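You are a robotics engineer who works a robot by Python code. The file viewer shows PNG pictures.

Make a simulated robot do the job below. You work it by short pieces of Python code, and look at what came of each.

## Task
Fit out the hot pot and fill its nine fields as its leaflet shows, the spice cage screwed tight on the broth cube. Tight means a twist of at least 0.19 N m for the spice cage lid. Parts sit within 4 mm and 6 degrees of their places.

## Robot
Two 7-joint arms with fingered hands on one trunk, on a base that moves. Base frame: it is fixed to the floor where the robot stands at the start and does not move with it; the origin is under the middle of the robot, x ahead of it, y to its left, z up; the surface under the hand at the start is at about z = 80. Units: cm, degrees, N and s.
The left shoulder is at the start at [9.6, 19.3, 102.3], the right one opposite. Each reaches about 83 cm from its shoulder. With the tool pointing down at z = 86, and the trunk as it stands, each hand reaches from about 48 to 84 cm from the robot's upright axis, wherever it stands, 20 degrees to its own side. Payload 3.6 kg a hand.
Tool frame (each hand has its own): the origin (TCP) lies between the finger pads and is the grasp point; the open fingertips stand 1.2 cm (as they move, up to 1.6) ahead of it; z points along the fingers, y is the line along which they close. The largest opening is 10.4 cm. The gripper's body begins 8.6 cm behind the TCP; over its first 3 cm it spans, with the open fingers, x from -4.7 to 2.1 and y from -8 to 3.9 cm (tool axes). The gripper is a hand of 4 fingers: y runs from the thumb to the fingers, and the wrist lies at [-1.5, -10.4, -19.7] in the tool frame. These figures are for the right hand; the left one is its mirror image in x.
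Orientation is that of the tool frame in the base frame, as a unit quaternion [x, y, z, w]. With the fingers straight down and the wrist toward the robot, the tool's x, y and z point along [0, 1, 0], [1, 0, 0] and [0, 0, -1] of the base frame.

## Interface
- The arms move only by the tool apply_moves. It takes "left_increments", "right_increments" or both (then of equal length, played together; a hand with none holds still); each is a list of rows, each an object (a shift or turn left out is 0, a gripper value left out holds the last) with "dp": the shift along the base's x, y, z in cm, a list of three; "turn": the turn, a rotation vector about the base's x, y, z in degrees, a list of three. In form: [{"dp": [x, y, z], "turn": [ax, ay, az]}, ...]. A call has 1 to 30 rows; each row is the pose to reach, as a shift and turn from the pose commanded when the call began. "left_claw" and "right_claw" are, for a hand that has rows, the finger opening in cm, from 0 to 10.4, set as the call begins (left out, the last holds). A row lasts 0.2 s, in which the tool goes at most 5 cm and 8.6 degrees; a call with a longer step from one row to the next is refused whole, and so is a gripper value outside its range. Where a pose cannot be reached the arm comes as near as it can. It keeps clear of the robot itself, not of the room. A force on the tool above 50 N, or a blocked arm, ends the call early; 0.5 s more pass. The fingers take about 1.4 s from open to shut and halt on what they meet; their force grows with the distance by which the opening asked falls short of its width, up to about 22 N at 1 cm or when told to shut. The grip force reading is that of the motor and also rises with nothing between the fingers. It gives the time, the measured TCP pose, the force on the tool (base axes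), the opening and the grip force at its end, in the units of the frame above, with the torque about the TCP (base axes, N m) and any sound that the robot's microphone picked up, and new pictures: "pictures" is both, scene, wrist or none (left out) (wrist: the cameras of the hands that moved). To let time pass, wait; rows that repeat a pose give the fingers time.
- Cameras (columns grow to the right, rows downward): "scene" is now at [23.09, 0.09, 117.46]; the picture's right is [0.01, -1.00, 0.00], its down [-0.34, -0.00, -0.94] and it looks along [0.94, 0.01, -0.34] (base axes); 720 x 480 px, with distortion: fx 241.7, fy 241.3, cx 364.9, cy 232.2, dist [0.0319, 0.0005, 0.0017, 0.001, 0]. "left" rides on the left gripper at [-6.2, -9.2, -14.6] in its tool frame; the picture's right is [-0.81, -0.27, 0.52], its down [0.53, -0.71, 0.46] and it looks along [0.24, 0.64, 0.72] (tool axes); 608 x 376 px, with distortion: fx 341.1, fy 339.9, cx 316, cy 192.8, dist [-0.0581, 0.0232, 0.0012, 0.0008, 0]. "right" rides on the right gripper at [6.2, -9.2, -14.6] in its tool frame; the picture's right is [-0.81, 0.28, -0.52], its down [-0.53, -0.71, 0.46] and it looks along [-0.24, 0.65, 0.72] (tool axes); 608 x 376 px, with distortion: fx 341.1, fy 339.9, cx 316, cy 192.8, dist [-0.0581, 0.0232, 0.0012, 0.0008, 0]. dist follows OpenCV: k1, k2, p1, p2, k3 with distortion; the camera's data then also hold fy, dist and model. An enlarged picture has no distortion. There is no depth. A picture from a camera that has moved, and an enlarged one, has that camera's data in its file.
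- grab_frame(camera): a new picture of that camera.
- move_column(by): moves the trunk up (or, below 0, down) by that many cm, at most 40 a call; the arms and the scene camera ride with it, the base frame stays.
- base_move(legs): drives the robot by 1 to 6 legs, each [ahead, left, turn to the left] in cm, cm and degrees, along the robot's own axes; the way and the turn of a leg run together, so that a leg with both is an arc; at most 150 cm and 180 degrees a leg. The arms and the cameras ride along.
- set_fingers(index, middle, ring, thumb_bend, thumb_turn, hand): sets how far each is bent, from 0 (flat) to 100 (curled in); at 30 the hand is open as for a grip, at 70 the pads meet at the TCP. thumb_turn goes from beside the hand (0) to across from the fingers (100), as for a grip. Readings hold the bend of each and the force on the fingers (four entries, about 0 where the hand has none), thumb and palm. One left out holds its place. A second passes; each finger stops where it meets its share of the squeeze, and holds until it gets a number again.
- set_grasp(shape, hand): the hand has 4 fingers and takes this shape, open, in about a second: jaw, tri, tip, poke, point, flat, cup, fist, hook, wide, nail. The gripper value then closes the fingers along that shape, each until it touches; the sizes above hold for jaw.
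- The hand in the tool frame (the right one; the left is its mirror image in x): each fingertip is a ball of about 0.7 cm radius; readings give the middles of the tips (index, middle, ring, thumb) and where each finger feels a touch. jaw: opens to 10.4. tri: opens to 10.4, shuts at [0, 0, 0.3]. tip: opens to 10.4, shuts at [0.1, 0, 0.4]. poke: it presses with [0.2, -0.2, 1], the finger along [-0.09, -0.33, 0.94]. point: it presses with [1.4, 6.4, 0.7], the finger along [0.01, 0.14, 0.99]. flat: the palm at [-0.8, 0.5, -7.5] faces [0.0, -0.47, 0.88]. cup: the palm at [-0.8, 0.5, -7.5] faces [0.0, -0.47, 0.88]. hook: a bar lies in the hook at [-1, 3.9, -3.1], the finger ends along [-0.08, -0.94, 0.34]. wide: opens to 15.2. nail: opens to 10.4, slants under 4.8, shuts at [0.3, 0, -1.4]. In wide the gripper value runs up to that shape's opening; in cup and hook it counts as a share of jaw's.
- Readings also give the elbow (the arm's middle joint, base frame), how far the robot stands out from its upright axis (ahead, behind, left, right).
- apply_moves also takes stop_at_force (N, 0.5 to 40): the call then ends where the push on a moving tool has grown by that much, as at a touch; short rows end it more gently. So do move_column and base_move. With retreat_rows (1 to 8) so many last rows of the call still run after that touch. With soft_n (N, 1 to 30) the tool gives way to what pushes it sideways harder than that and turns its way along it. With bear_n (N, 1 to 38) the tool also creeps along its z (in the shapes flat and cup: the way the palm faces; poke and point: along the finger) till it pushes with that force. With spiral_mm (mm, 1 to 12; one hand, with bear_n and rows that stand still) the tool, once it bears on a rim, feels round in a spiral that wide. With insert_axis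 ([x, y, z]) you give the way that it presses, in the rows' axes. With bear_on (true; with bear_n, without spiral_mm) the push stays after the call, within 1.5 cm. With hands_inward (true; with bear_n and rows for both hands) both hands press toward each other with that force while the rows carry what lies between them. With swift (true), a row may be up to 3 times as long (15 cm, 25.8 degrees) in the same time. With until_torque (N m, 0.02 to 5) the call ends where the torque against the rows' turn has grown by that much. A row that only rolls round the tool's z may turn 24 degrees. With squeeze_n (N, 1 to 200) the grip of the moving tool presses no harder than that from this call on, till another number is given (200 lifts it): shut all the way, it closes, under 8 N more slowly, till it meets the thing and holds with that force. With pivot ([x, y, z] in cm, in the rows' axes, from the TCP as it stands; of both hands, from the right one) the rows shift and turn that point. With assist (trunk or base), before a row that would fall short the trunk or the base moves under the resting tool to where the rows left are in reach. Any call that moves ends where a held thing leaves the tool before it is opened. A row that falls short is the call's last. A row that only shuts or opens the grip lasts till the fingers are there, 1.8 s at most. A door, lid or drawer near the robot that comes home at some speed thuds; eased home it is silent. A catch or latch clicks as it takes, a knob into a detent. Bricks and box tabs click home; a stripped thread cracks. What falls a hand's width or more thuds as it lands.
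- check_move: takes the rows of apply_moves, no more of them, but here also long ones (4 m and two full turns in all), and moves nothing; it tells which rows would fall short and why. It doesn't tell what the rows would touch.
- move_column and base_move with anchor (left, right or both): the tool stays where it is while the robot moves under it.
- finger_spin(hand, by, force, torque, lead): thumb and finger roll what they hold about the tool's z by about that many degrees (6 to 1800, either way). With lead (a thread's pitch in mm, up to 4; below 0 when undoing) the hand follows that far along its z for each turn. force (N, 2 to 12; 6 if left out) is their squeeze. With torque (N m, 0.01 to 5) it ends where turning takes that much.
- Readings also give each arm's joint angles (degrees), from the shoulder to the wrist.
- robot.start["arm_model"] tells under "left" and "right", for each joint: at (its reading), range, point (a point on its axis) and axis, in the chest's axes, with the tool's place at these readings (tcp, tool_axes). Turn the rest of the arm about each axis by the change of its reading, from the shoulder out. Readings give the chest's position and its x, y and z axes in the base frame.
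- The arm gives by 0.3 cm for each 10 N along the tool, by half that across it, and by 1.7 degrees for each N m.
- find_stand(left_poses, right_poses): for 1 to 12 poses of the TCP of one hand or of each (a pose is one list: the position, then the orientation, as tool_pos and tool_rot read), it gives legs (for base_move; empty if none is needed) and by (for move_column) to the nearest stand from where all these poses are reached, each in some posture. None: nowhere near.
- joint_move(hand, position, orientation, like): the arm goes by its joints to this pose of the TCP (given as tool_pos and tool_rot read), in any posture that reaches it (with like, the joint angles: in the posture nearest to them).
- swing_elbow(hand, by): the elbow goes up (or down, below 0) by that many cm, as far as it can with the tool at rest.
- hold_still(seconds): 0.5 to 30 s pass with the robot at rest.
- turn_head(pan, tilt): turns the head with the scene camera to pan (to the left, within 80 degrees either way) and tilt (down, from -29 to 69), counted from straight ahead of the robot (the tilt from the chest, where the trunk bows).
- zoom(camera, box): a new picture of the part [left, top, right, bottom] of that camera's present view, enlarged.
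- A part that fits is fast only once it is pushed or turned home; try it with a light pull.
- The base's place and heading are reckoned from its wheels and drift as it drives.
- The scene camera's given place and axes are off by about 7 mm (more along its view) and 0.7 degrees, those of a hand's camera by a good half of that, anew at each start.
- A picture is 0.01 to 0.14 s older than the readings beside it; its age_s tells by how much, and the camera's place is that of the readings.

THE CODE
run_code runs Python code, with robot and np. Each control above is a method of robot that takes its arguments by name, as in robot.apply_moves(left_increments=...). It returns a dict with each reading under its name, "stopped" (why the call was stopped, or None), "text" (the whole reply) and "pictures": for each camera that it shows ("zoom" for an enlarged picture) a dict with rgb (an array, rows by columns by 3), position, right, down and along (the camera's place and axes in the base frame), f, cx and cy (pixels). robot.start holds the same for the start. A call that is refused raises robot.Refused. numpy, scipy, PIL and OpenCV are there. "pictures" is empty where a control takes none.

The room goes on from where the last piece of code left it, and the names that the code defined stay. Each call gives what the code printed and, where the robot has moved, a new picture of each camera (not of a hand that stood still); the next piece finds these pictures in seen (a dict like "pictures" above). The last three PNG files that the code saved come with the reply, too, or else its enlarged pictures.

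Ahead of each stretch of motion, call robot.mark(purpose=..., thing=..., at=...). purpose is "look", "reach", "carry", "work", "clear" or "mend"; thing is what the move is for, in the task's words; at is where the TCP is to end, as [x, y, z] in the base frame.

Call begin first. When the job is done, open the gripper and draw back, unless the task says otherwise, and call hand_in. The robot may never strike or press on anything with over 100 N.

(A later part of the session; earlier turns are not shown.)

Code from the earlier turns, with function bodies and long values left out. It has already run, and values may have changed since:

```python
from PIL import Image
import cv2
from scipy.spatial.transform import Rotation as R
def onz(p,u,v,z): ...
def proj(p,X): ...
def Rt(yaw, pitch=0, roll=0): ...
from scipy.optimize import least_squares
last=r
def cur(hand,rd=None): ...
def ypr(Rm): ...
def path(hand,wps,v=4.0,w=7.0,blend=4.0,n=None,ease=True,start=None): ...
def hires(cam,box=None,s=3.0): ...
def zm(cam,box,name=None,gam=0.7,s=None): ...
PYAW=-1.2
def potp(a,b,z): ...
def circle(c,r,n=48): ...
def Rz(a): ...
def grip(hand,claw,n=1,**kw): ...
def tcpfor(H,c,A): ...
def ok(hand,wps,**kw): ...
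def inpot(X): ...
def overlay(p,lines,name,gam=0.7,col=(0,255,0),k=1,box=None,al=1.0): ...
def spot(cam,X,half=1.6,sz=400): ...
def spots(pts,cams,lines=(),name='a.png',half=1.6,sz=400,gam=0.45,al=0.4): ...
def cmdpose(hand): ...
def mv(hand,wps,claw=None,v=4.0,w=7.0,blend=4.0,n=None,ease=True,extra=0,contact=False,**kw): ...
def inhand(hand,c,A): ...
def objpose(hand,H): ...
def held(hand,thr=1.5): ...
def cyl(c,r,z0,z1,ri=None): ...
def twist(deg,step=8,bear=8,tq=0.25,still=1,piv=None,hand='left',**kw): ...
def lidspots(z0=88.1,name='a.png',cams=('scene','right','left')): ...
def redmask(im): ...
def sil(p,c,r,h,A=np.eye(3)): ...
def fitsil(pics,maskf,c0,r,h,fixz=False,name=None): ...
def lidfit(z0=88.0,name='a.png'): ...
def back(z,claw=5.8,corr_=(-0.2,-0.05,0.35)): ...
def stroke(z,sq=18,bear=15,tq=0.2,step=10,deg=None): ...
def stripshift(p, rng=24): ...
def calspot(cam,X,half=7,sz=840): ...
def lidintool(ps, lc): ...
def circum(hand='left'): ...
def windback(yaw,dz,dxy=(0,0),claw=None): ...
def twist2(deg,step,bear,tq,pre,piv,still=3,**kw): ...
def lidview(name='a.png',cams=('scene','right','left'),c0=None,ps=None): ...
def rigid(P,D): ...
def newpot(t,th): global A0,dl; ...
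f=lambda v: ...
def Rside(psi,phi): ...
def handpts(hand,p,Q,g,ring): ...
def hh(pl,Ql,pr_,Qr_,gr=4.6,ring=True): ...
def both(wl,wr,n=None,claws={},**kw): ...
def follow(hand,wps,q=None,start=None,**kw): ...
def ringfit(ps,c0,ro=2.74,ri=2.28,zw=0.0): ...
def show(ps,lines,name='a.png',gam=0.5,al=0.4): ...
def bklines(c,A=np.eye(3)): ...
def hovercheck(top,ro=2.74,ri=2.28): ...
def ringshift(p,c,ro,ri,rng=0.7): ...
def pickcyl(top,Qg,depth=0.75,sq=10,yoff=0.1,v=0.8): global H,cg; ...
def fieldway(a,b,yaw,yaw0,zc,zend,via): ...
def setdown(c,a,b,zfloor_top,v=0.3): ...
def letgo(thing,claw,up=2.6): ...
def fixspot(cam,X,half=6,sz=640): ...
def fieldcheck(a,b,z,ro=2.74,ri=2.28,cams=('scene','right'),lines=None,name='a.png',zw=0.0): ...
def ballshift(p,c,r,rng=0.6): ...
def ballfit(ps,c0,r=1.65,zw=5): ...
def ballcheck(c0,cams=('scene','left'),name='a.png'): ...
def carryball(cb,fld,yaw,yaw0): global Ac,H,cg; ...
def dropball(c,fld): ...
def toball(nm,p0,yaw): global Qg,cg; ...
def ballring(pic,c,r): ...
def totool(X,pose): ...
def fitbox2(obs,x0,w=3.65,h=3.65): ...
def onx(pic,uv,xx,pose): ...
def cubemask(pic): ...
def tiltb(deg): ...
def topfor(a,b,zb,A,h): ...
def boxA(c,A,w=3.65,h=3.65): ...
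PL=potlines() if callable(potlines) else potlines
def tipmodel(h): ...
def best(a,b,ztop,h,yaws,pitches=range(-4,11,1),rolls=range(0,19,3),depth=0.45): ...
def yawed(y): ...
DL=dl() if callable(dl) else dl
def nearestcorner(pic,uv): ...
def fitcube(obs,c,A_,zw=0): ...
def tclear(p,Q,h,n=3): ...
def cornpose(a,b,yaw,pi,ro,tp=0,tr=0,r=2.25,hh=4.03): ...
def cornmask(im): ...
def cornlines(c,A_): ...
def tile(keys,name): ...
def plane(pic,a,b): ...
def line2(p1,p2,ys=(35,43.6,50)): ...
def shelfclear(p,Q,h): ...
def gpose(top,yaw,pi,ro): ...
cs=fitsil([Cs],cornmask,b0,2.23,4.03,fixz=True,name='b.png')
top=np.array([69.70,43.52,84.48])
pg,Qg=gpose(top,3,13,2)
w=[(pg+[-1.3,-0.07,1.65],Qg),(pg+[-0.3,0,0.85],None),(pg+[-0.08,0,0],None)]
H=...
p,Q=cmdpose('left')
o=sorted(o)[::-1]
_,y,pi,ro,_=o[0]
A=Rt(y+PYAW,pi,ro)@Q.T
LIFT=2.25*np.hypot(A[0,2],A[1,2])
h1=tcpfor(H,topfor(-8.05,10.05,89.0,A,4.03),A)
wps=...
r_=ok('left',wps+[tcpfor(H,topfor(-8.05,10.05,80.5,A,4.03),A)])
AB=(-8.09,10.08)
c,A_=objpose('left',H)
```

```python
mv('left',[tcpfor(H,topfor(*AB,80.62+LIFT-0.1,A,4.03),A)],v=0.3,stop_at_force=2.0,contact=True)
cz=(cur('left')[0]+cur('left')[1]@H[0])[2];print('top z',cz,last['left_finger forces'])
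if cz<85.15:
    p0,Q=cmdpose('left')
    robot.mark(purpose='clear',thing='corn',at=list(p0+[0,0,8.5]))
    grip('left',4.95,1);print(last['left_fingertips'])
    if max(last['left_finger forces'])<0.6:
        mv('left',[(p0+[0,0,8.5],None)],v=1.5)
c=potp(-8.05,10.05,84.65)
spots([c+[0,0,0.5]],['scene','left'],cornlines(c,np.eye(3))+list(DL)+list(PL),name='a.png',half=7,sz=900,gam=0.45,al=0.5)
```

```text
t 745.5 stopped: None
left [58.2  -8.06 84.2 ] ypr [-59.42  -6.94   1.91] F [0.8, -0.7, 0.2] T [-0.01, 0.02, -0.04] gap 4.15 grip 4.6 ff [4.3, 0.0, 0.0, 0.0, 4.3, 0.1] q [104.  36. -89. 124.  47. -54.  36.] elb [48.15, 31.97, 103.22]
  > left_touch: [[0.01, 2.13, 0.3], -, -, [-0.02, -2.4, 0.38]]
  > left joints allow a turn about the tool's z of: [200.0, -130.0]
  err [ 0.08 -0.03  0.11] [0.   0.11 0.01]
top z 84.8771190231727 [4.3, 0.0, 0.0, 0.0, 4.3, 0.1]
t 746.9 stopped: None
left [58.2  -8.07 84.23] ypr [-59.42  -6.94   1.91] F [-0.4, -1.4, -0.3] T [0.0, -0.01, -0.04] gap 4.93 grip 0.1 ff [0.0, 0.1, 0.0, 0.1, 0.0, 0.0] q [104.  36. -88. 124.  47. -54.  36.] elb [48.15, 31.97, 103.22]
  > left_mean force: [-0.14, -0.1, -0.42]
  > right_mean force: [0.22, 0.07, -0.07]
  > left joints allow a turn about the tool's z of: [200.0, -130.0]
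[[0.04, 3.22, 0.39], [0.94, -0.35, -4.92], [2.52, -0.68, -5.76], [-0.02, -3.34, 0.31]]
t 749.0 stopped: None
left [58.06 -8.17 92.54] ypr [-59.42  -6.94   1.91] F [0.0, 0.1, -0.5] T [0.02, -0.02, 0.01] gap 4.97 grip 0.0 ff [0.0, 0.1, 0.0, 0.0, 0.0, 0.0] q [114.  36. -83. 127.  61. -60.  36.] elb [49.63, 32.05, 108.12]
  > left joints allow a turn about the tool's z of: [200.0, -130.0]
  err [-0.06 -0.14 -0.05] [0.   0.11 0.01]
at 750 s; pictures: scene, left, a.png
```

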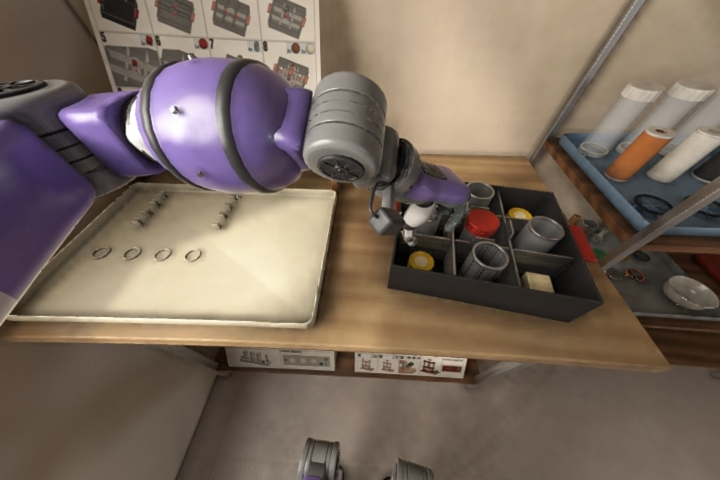

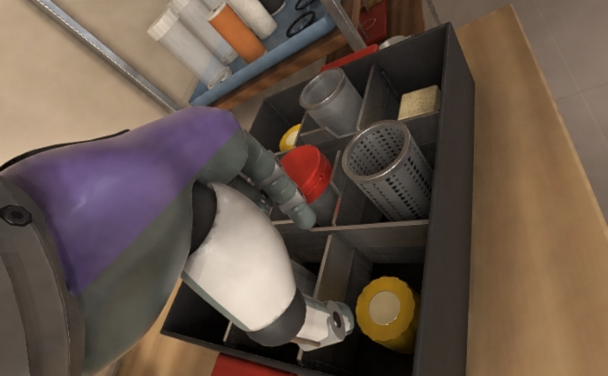

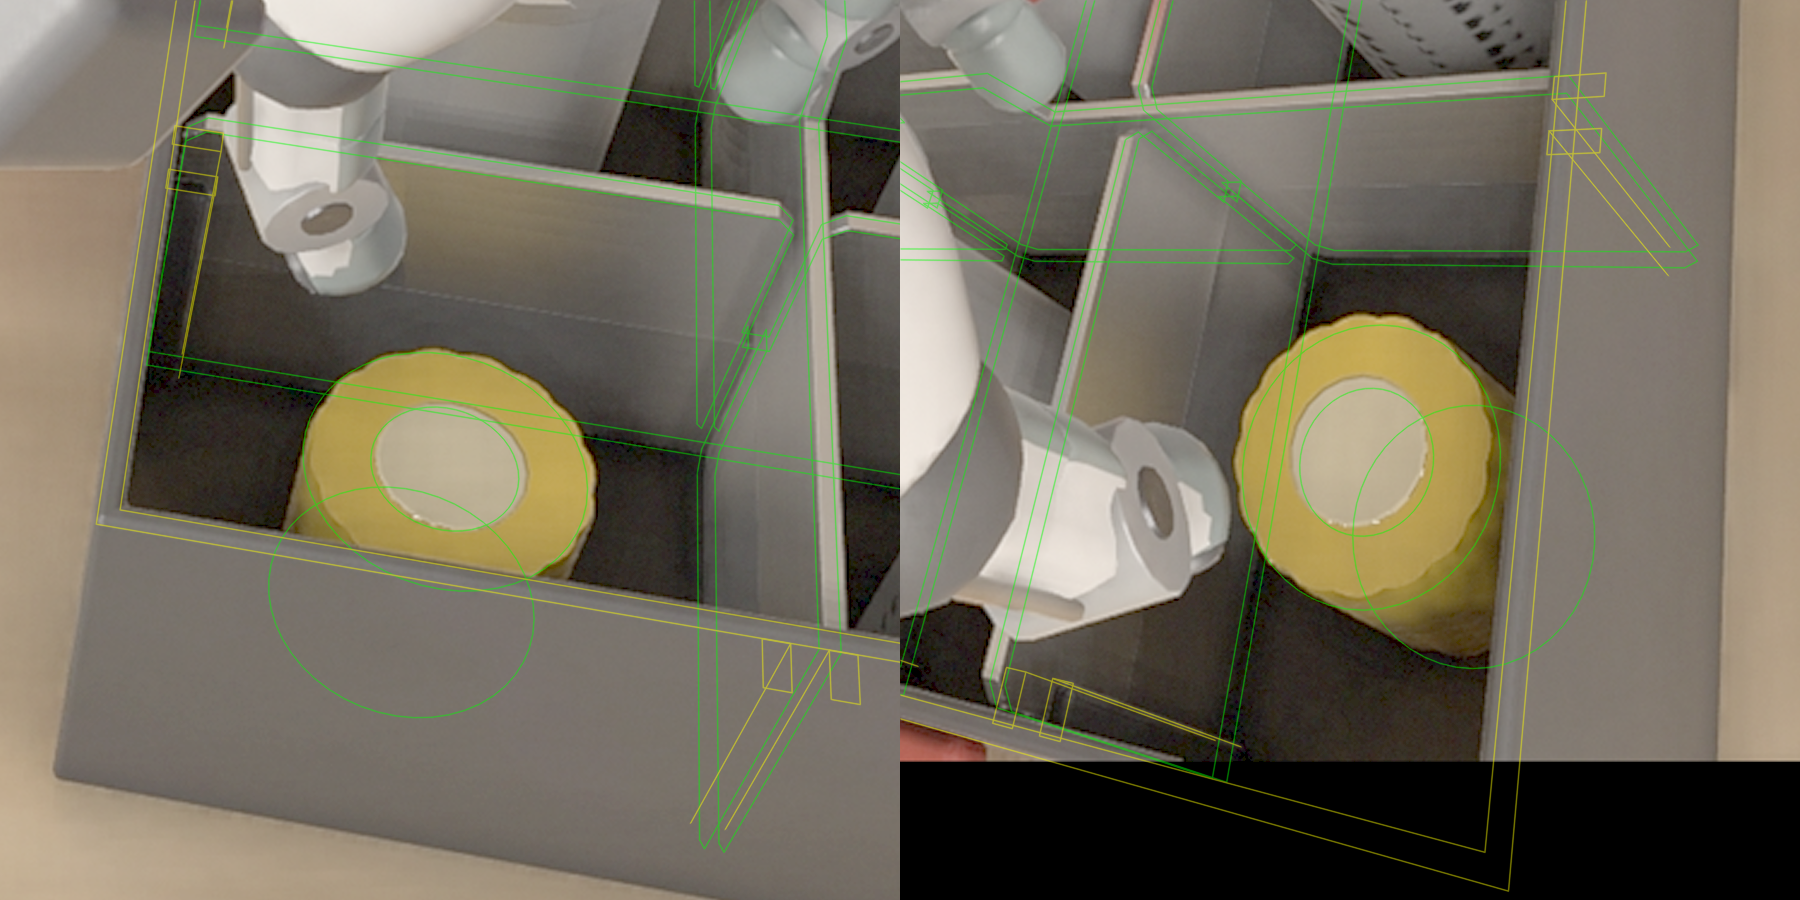

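```python
p,Q=cmdpose('left')
w=[(p+[-1,1.5,4],None),(np.array([50,16,104.]),Rt(-42,2,0))]
r_=ok('left',w);print(r_)
if r_=='OK':
    robot.mark(purpose='clear',thing='hot pot',at=[50,16,104])
    mv('left',w,claw=10.4,v=3.0,blend=3)
ps=[spot(cam,potp(0,0,86),17,1300) for cam in ('scene','left','right')]
FIN=ps
for pic,n in zip(ps,'abc'):
    if pic is not None: Image.fromarray((255*(pic['rgb']/255.)**0.55).astype(np.uint8)).save(n+'.png')
```

```text
OK
t 754.4 stopped: None
left [ 50.14  16.14 104.07] ypr [-42.1   -2.26   0.  ] F [0.9, -0.3, 0.1] T [0.0, -0.02, 0.03] gap 9.77 grip 0.1 ff [0.1, 0.1, 0.1, 0.0, 0.0, 0.0] q [126.  86. -62. 143. 104. -71.  19.] elb [27.34, 47.08, 113.01]
  > left joints allow a turn about the tool's z of: [210.0, 0.0]
  err [0.14 0.14 0.07] [-0.17 -0.19 -0.1 ]
at 755 s; pictures: scene, left, a.png, b.png, c.png
```

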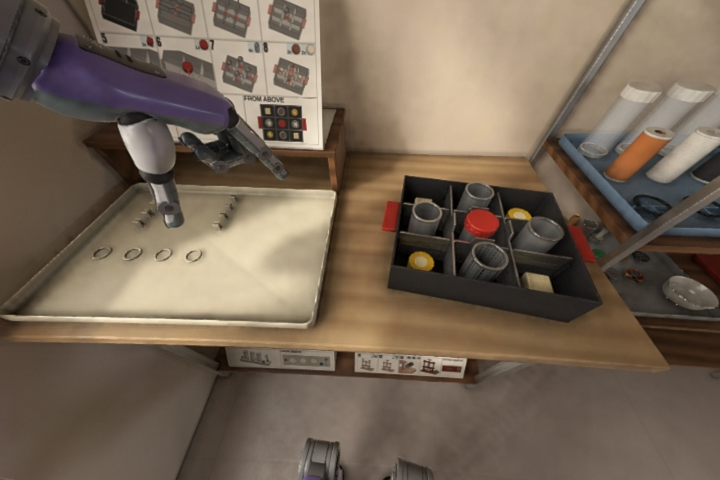

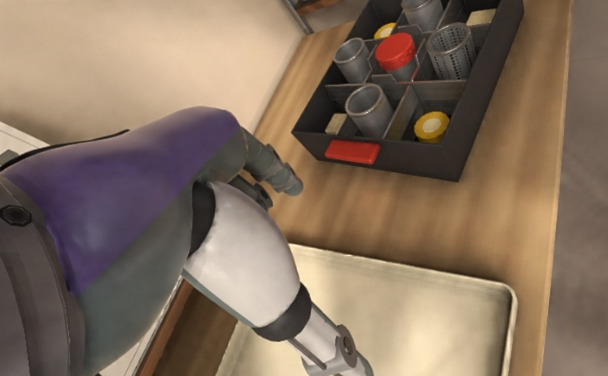

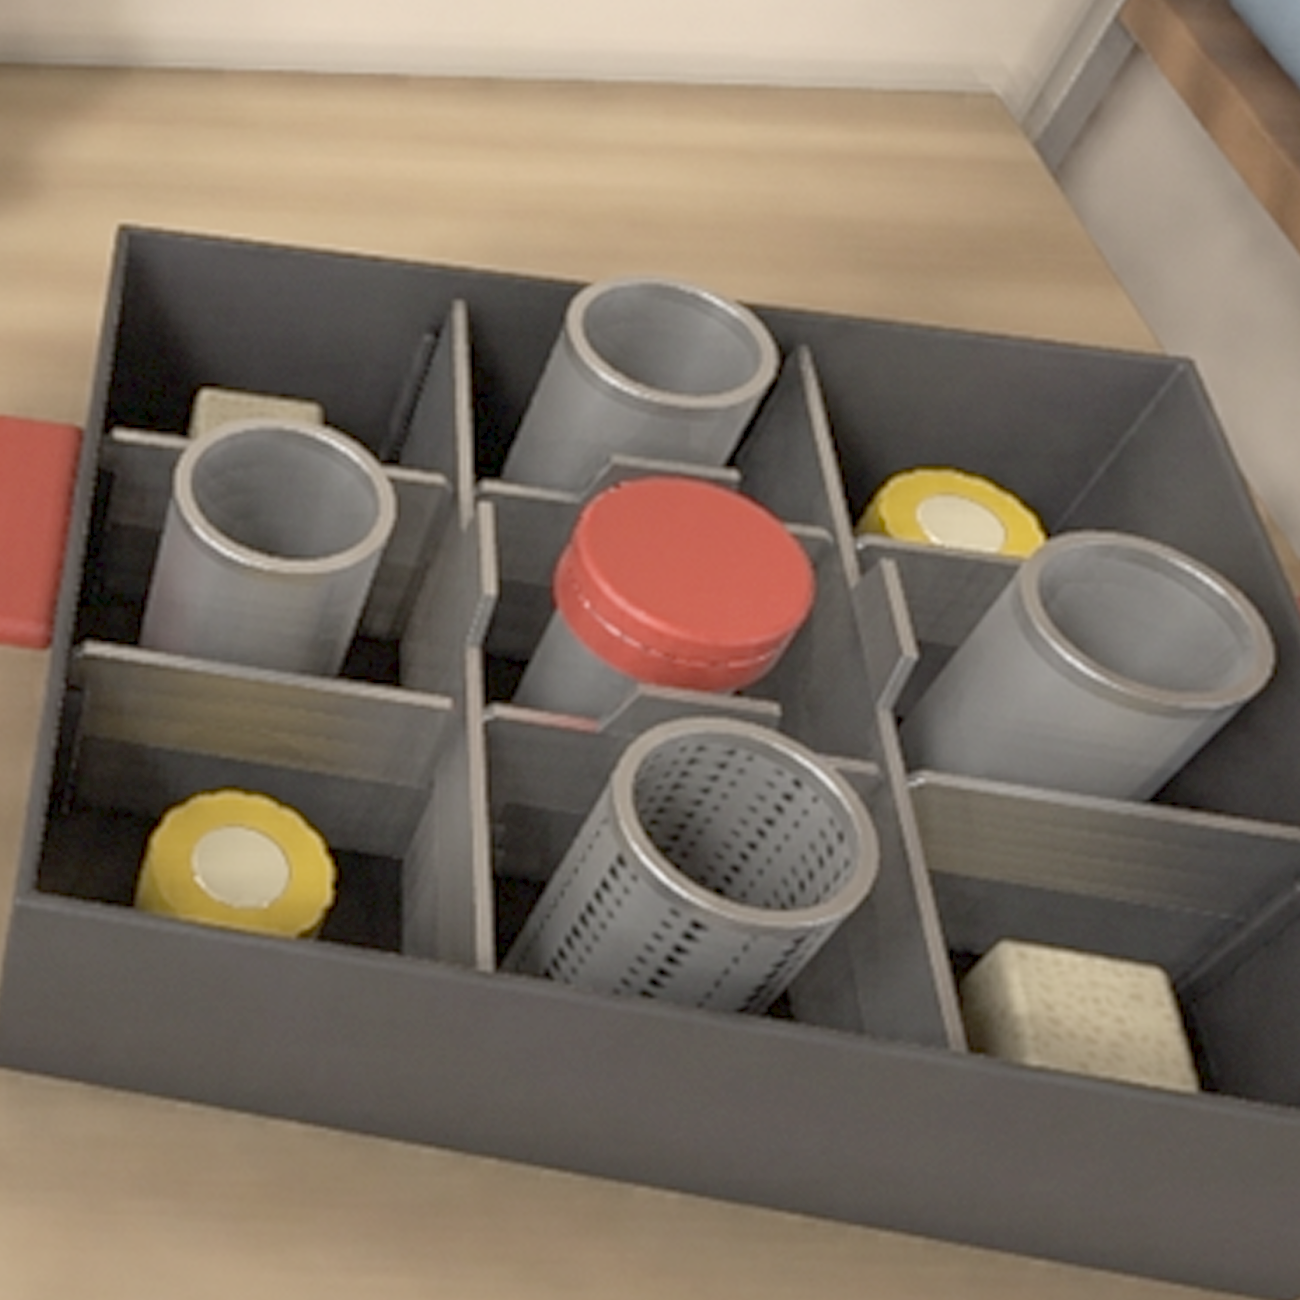

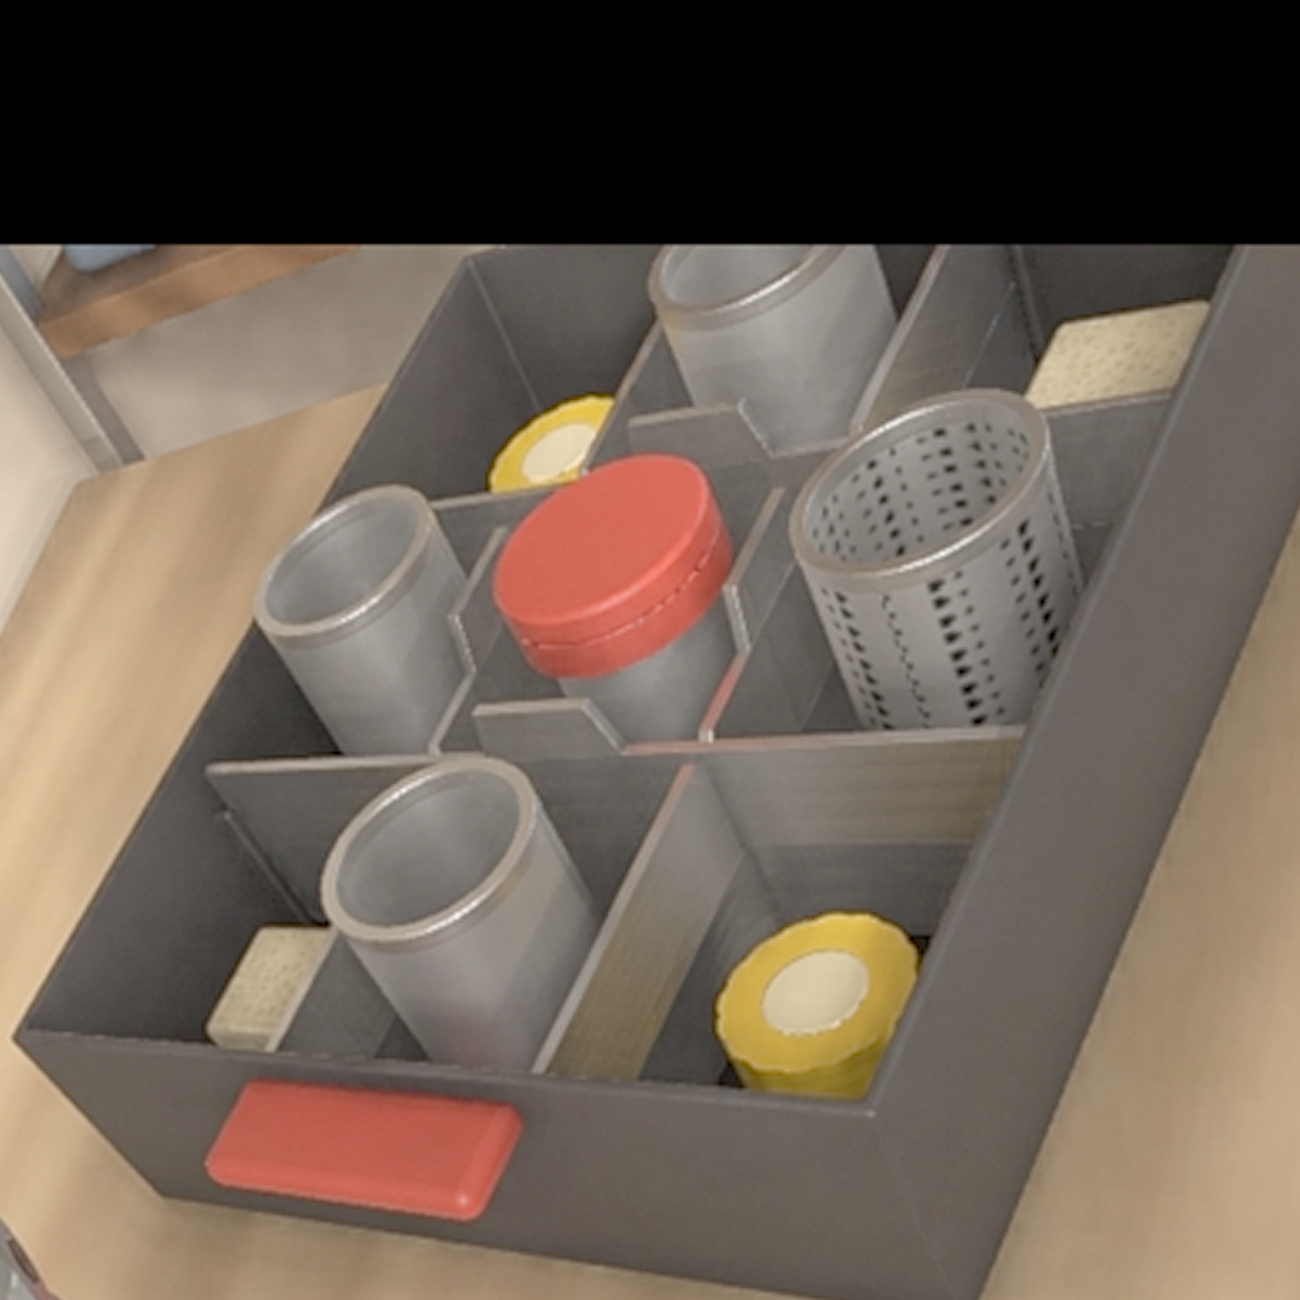

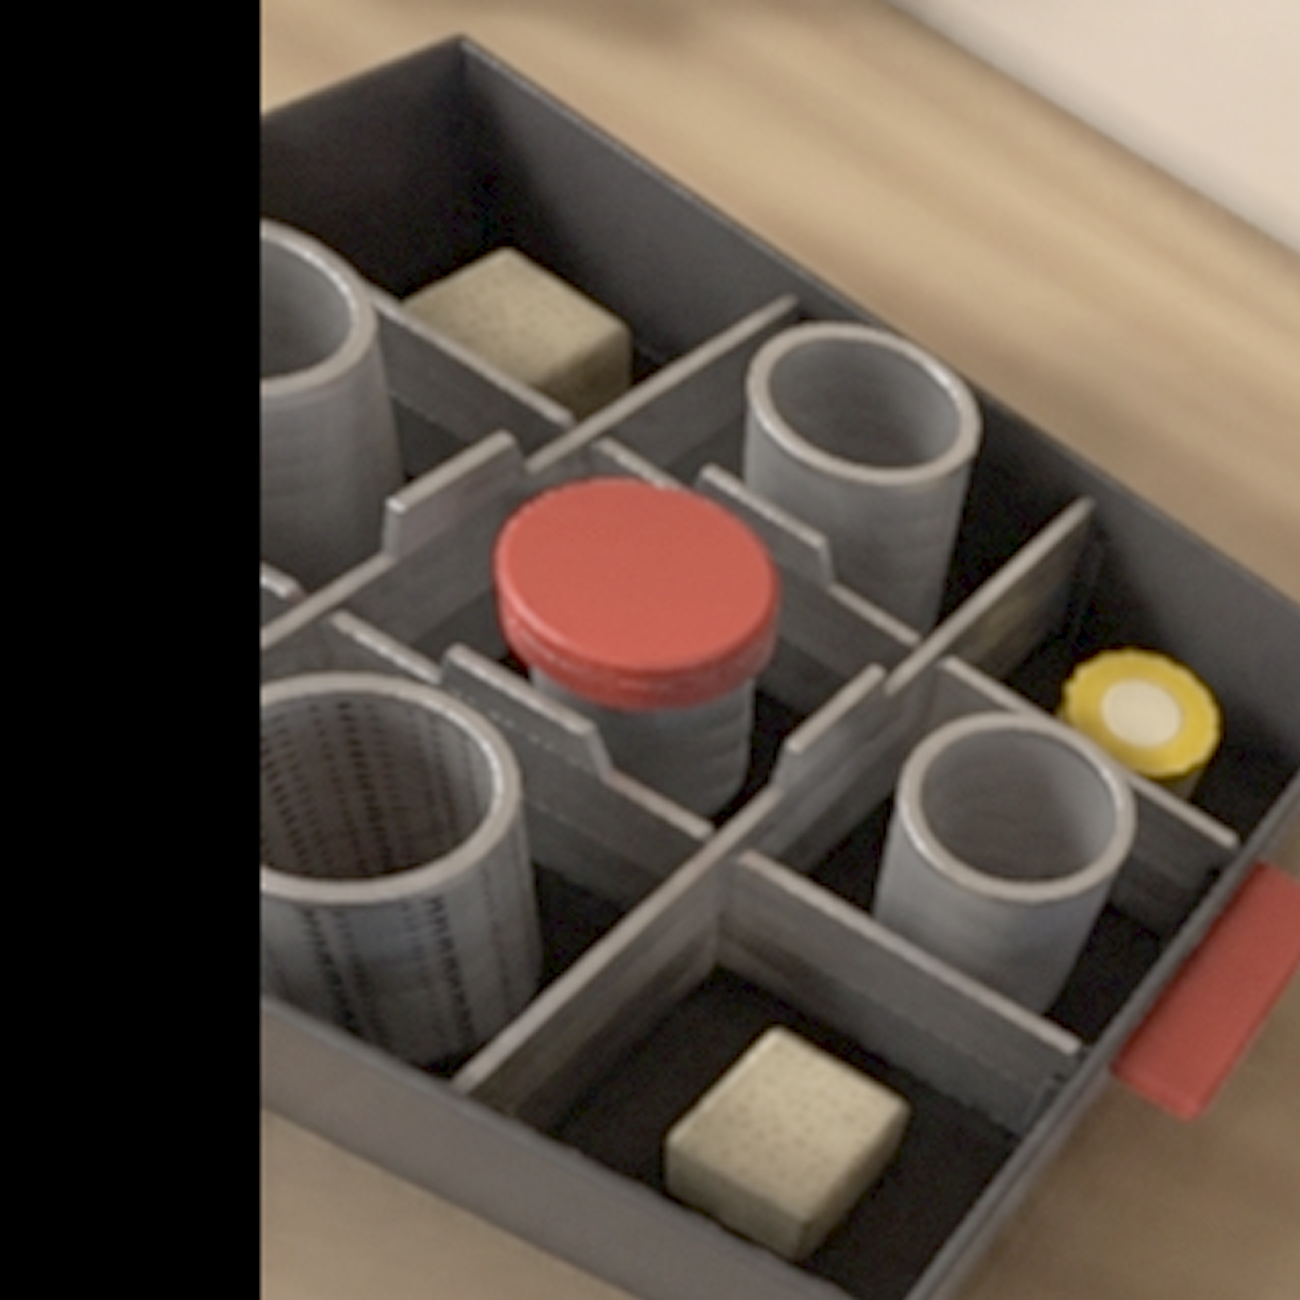

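```python
ims=[];lines=list(PL)
tg={'far':(8.05,0),'near':(-8.05,0),'right':(0,-10.05),'left':(0,10.05)}
P={}
for k,(a,b) in tg.items():
    X=potp(a,b,89.77);o=spot('scene',X,4.5,480);cc=ringfit([o],X,2.74,2.28,zw=5);print(k,np.round(inpot(cc)[:2]-[a,b],2));P[k]=overlay(o,[circle(X,2.74),circle(X,2.28)]+list(PL),None,gam=0.5,al=0.55)
for k,(a,b) in {'t1':(8.05,10.05),'t2':(-8.05,-10.05)}.items():
    X=potp(a,b,84.27);P[k]=overlay(spot('scene',X,4.5,480),boxA(X,Rz(PYAW))+list(PL),None,gam=0.5,al=0.55)
for k,(a,b) in {'c1':(8.05,-10.05),'c2':(-8.05,10.05)}.items():
    X=potp(a,b,84.65);o=spot('scene',X,4.5,480);P[k]=overlay(o,cornlines(X,np.eye(3))[1:]+list(PL),None,gam=0.5,al=0.55)
P['cage']=overlay(spot('scene',potp(0,0,89),4.5,480),list(DL),None,gam=0.5,al=0.45)
Image.fromarray(np.vstack([np.hstack([P[k] for k in r]) for r in (('t1','far','c1'),('left','cage','right'),('c2','near','t2'))])).save('a.png')
```

```text
ring res 0.0 far [0.03 0.02]
ring res 0.0 near [-0.01  0.04]
ring res 0.0 right [-0.06 -0.05]
ring res 0.0 left [-0.    0.15]
at 760 s; pictures: a.png
```

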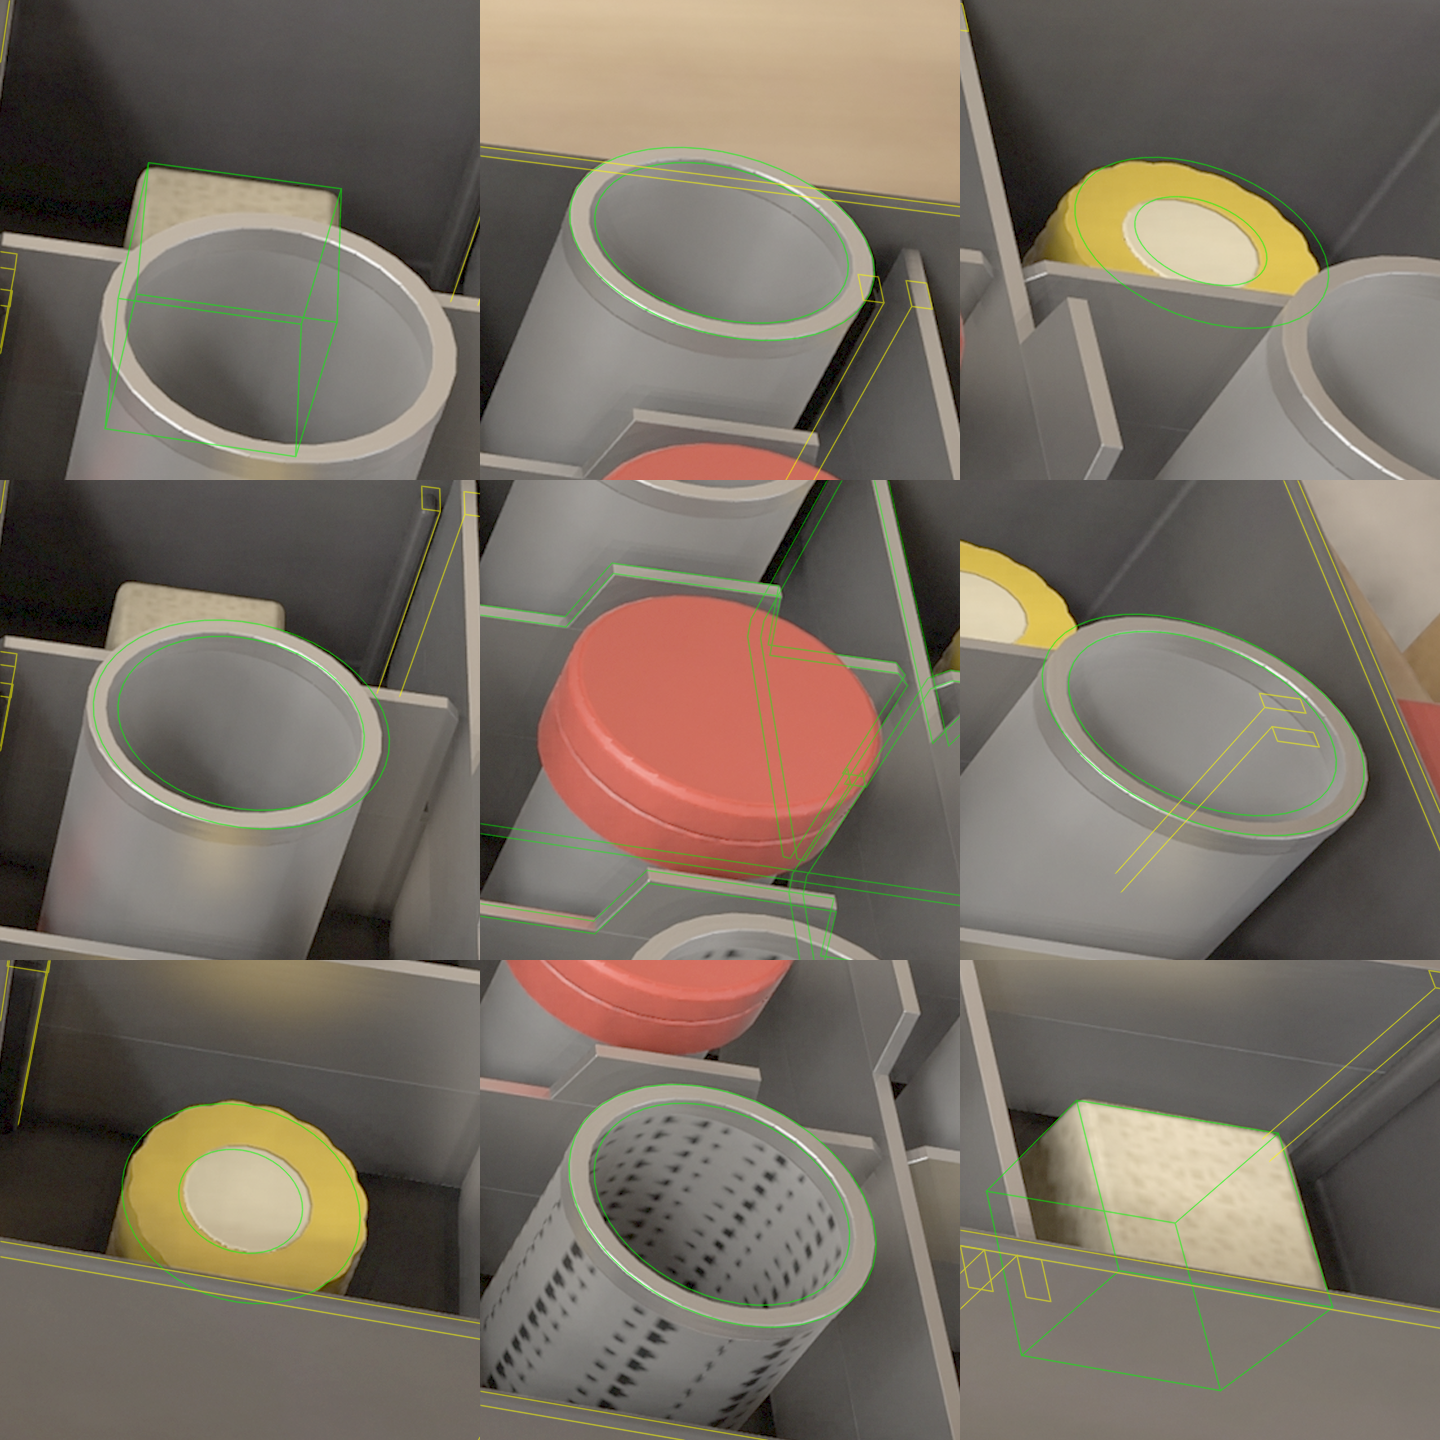

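```python
c_,_=lidview('b.png',cams=('scene','right'))
o=spot('scene',potp(8.05,-10.05,84.65),4.5,800);im=cv2.GaussianBlur(o['rgb'].astype(np.float32),(0,0),1.5)
m=((im[...,0]>110)&(im[...,2]>0.55*im[...,0])&(im[...,2]<0.85*im[...,0])).astype(np.uint8);n,lab=cv2.connectedComponents(m);cn=cv2.findContours((lab==lab[400,390]).astype(np.uint8),cv2.RETR_EXTERNAL,cv2.CHAIN_APPROX_NONE)[0][0][:,0]
Y=np.array([inpot(onz(o,*q,84.68))[:2] for q in cn[::4]])
s=least_squares(lambda x:np.linalg.norm(Y-x[:2],axis=1)-x[2],[8,-10,1.15],loss='cauchy',f_scale=0.02);print('corn far right',s.x)
z=zm('scene',[252,98,314,146],'a.png',gam=0.7);print(z['rgb'].shape)
```

```text
scene shift cm [0.07 0.  ]
right shift cm [0.02 0.18]
lid bottom centre [-0.02  0.2  87.73]
corn far right [ 7.86 -9.82  1.15]
(482, 720, 3)
at 764 s; pictures: b.png, a.png
```

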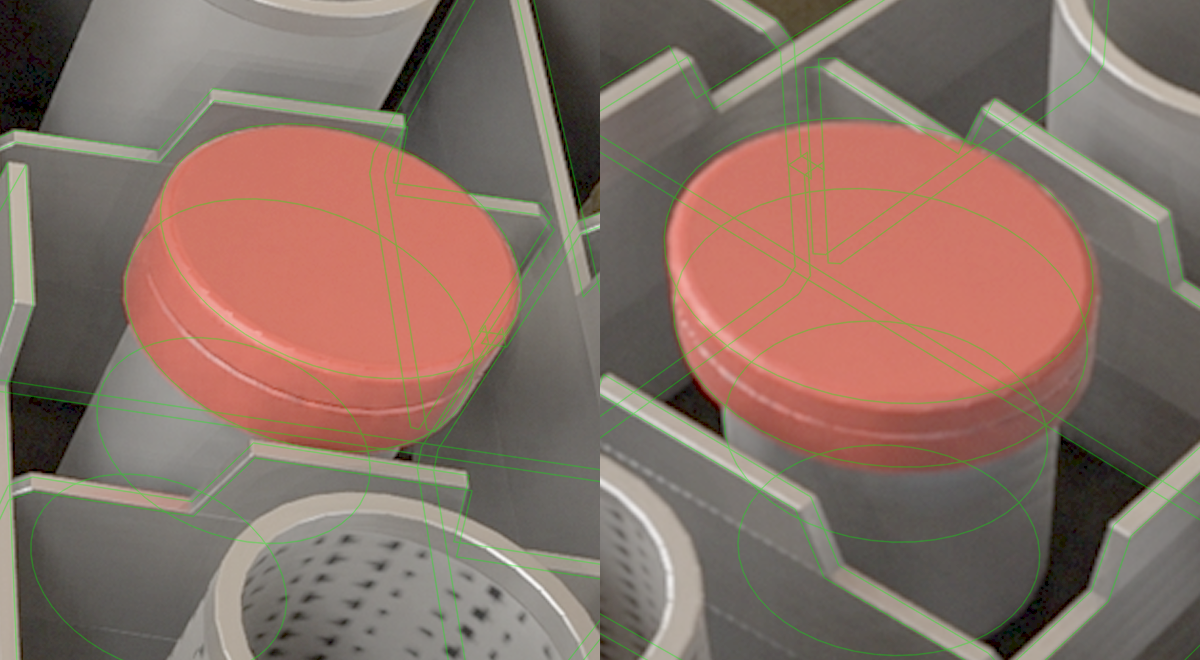

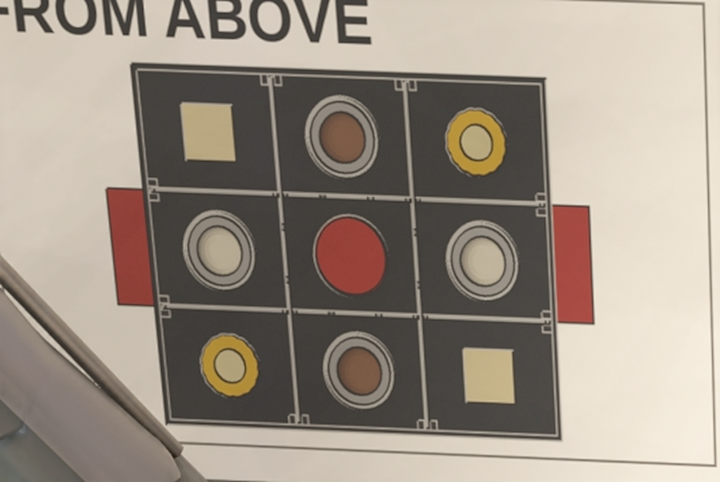

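```python
z=hires('scene',[260,102,302,143],30) if False else z
im=z['rgb'].astype(np.float32)
def cen(x,y,test,r=45):
    m=test(cv2.GaussianBlur(im,(0,0),0.8)).astype(np.uint8);n,lab=cv2.connectedComponents(m);yy,xx=np.nonzero(lab==lab[y,x]);return np.array([xx.mean(),yy.mean()])
bright=lambda i:(i[...,0]>85)&(i[...,0]-i[...,2]>25)
pts={k:cen(*xy,bright) for k,xy in dict(t1=(207,131),c1=(476,143),c2=(230,366),t2=(488,376)).items()}
Hm,_=cv2.findHomography(np.float32([[132,63],[546.5,78],[561.5,440.5],[166.5,423.5],[281.5,194.5],[413,200],[292,311.5],[421,317.5]]),np.float32([[12.3,15.3],[12.3,-15.3],[-12.3,-15.3],[-12.3,15.3],[4,5],[4,-5],[-4,5],[-4,-5]]))
for k,q in list(pts.items())+[('x',np.array([281.5,194.5])),('x',np.array([421,317.5])),('far',np.array([341.5,136.5])),('near',np.array([358.5,370])),('left',np.array([219,250])),('right',np.array([482,260]))]: print(k,cv2.perspectiveTransform(np.float32([[q]]),Hm)[0,0])
def corefit(o,X):
    im=cv2.GaussianBlur(o['rgb'].astype(np.float32),(0,0),1.5);m=((im[...,0]>70)&(im[...,2]>0.55*im[...,0])&(im[...,2]<0.88*im[...,0])).astype(np.uint8)
    n,lab=cv2.connectedComponents(m);u,v=proj(o,X)[0].astype(int);cn=max(cv2.findContours((lab==lab[v,u]).astype(np.uint8),cv2.RETR_EXTERNAL,cv2.CHAIN_APPROX_NONE)[0],key=len)[:,0]
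    out=[]
    for zz in(84.55,84.68):
        Y=np.array([inpot(onz(o,*q,zz))[:2] for q in cn[::4]]);out.append(np.round(least_squares(lambda x:np.linalg.norm(Y-x[:2],axis=1)-x[2],[*inpot(X)[:2],1.15],loss='cauchy',f_scale=0.02).x,2))
    return out
X=potp(7.9,-9.9,84.65);ps=[calspot(cam,potp(8,-10,86),7.5,900) for cam in('scene','right')]
for o in ps: print(corefit(o,X))
show(ps,list(PL)+list(DL)+cornlines(potp(8.05,-10.05,84.65),np.eye(3))[1:],'a.png',gam=0.45,al=0.5)
```

```text
t1 [ 8.   10.13]
c1 [ 8.02 -9.81]
c2 [-7.89 10.09]
t2 [-7.88 -9.9 ]
x [3.98 4.97]
x [-4.04 -4.98]
far [8.01 0.14]
near [-7.89  0.08]
left [ 0.05 10.06]
right [ 0.09 -9.86]
scene shift cm [-0.05 -0.02]
right shift cm [0.02 0.17]
[array([  4.96, -11.  ,   4.34]), array([  5.16, -13.69,   3.15])]
[array([ 7.99, -9.86,  1.14]), array([ 7.9 , -9.88,  1.14])]
at 767 s; pictures: a.png
```

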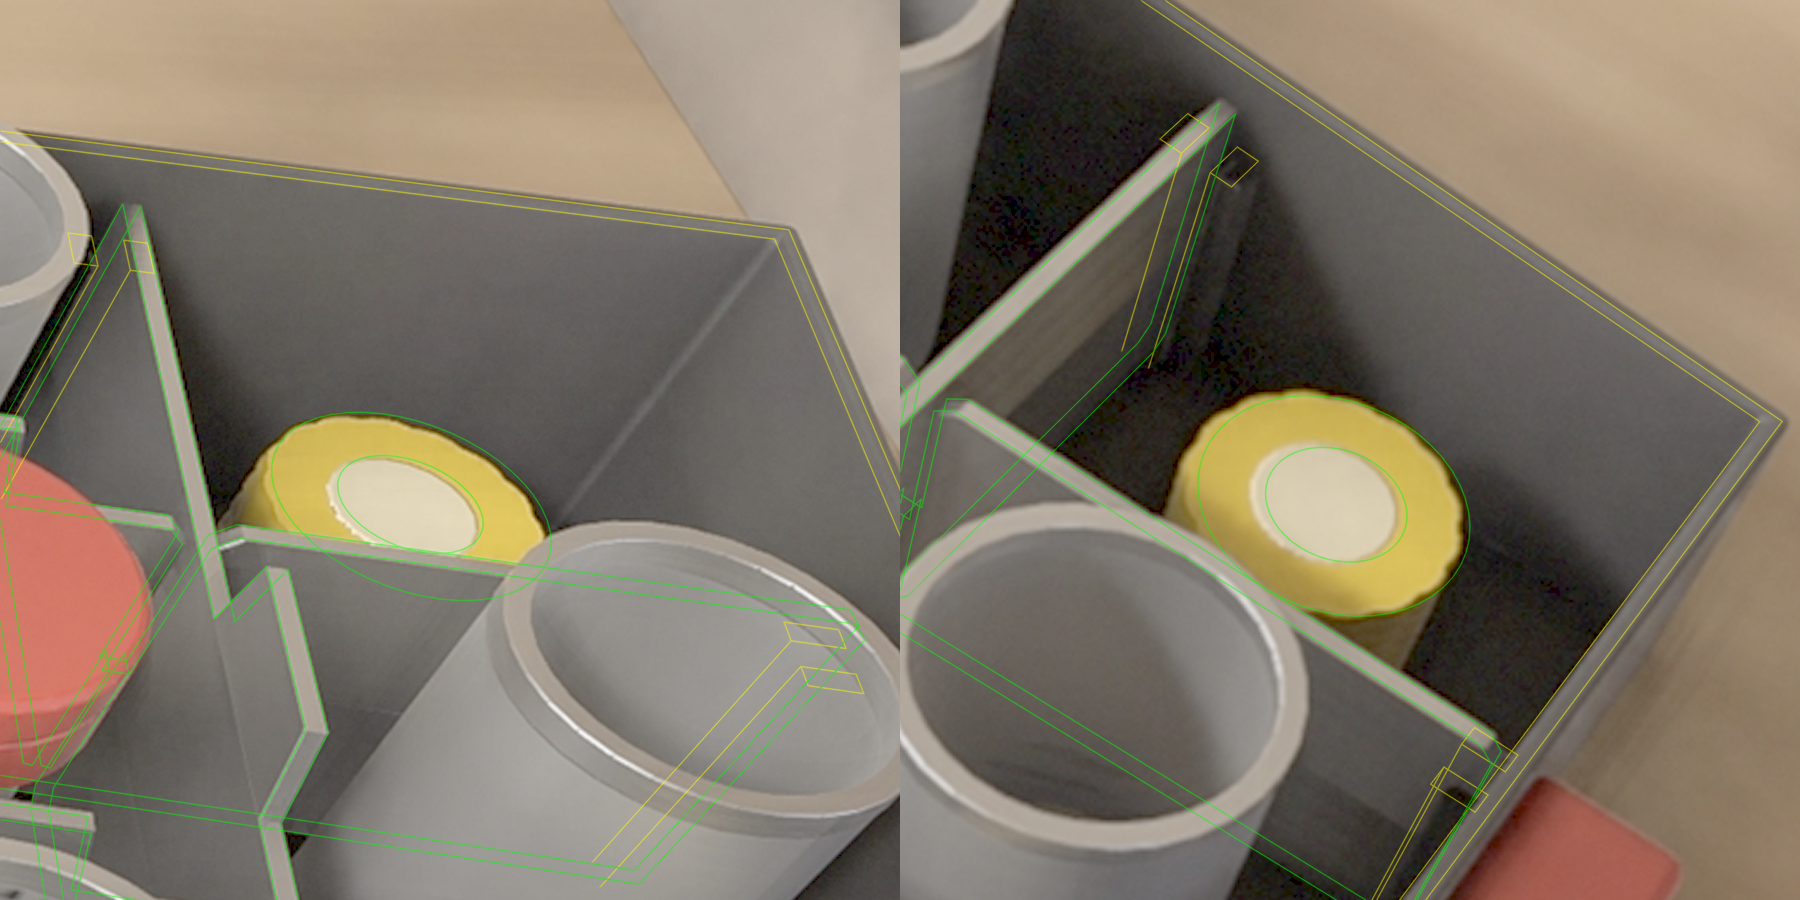

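Request:
hand_in()

```text
Handed in.
```

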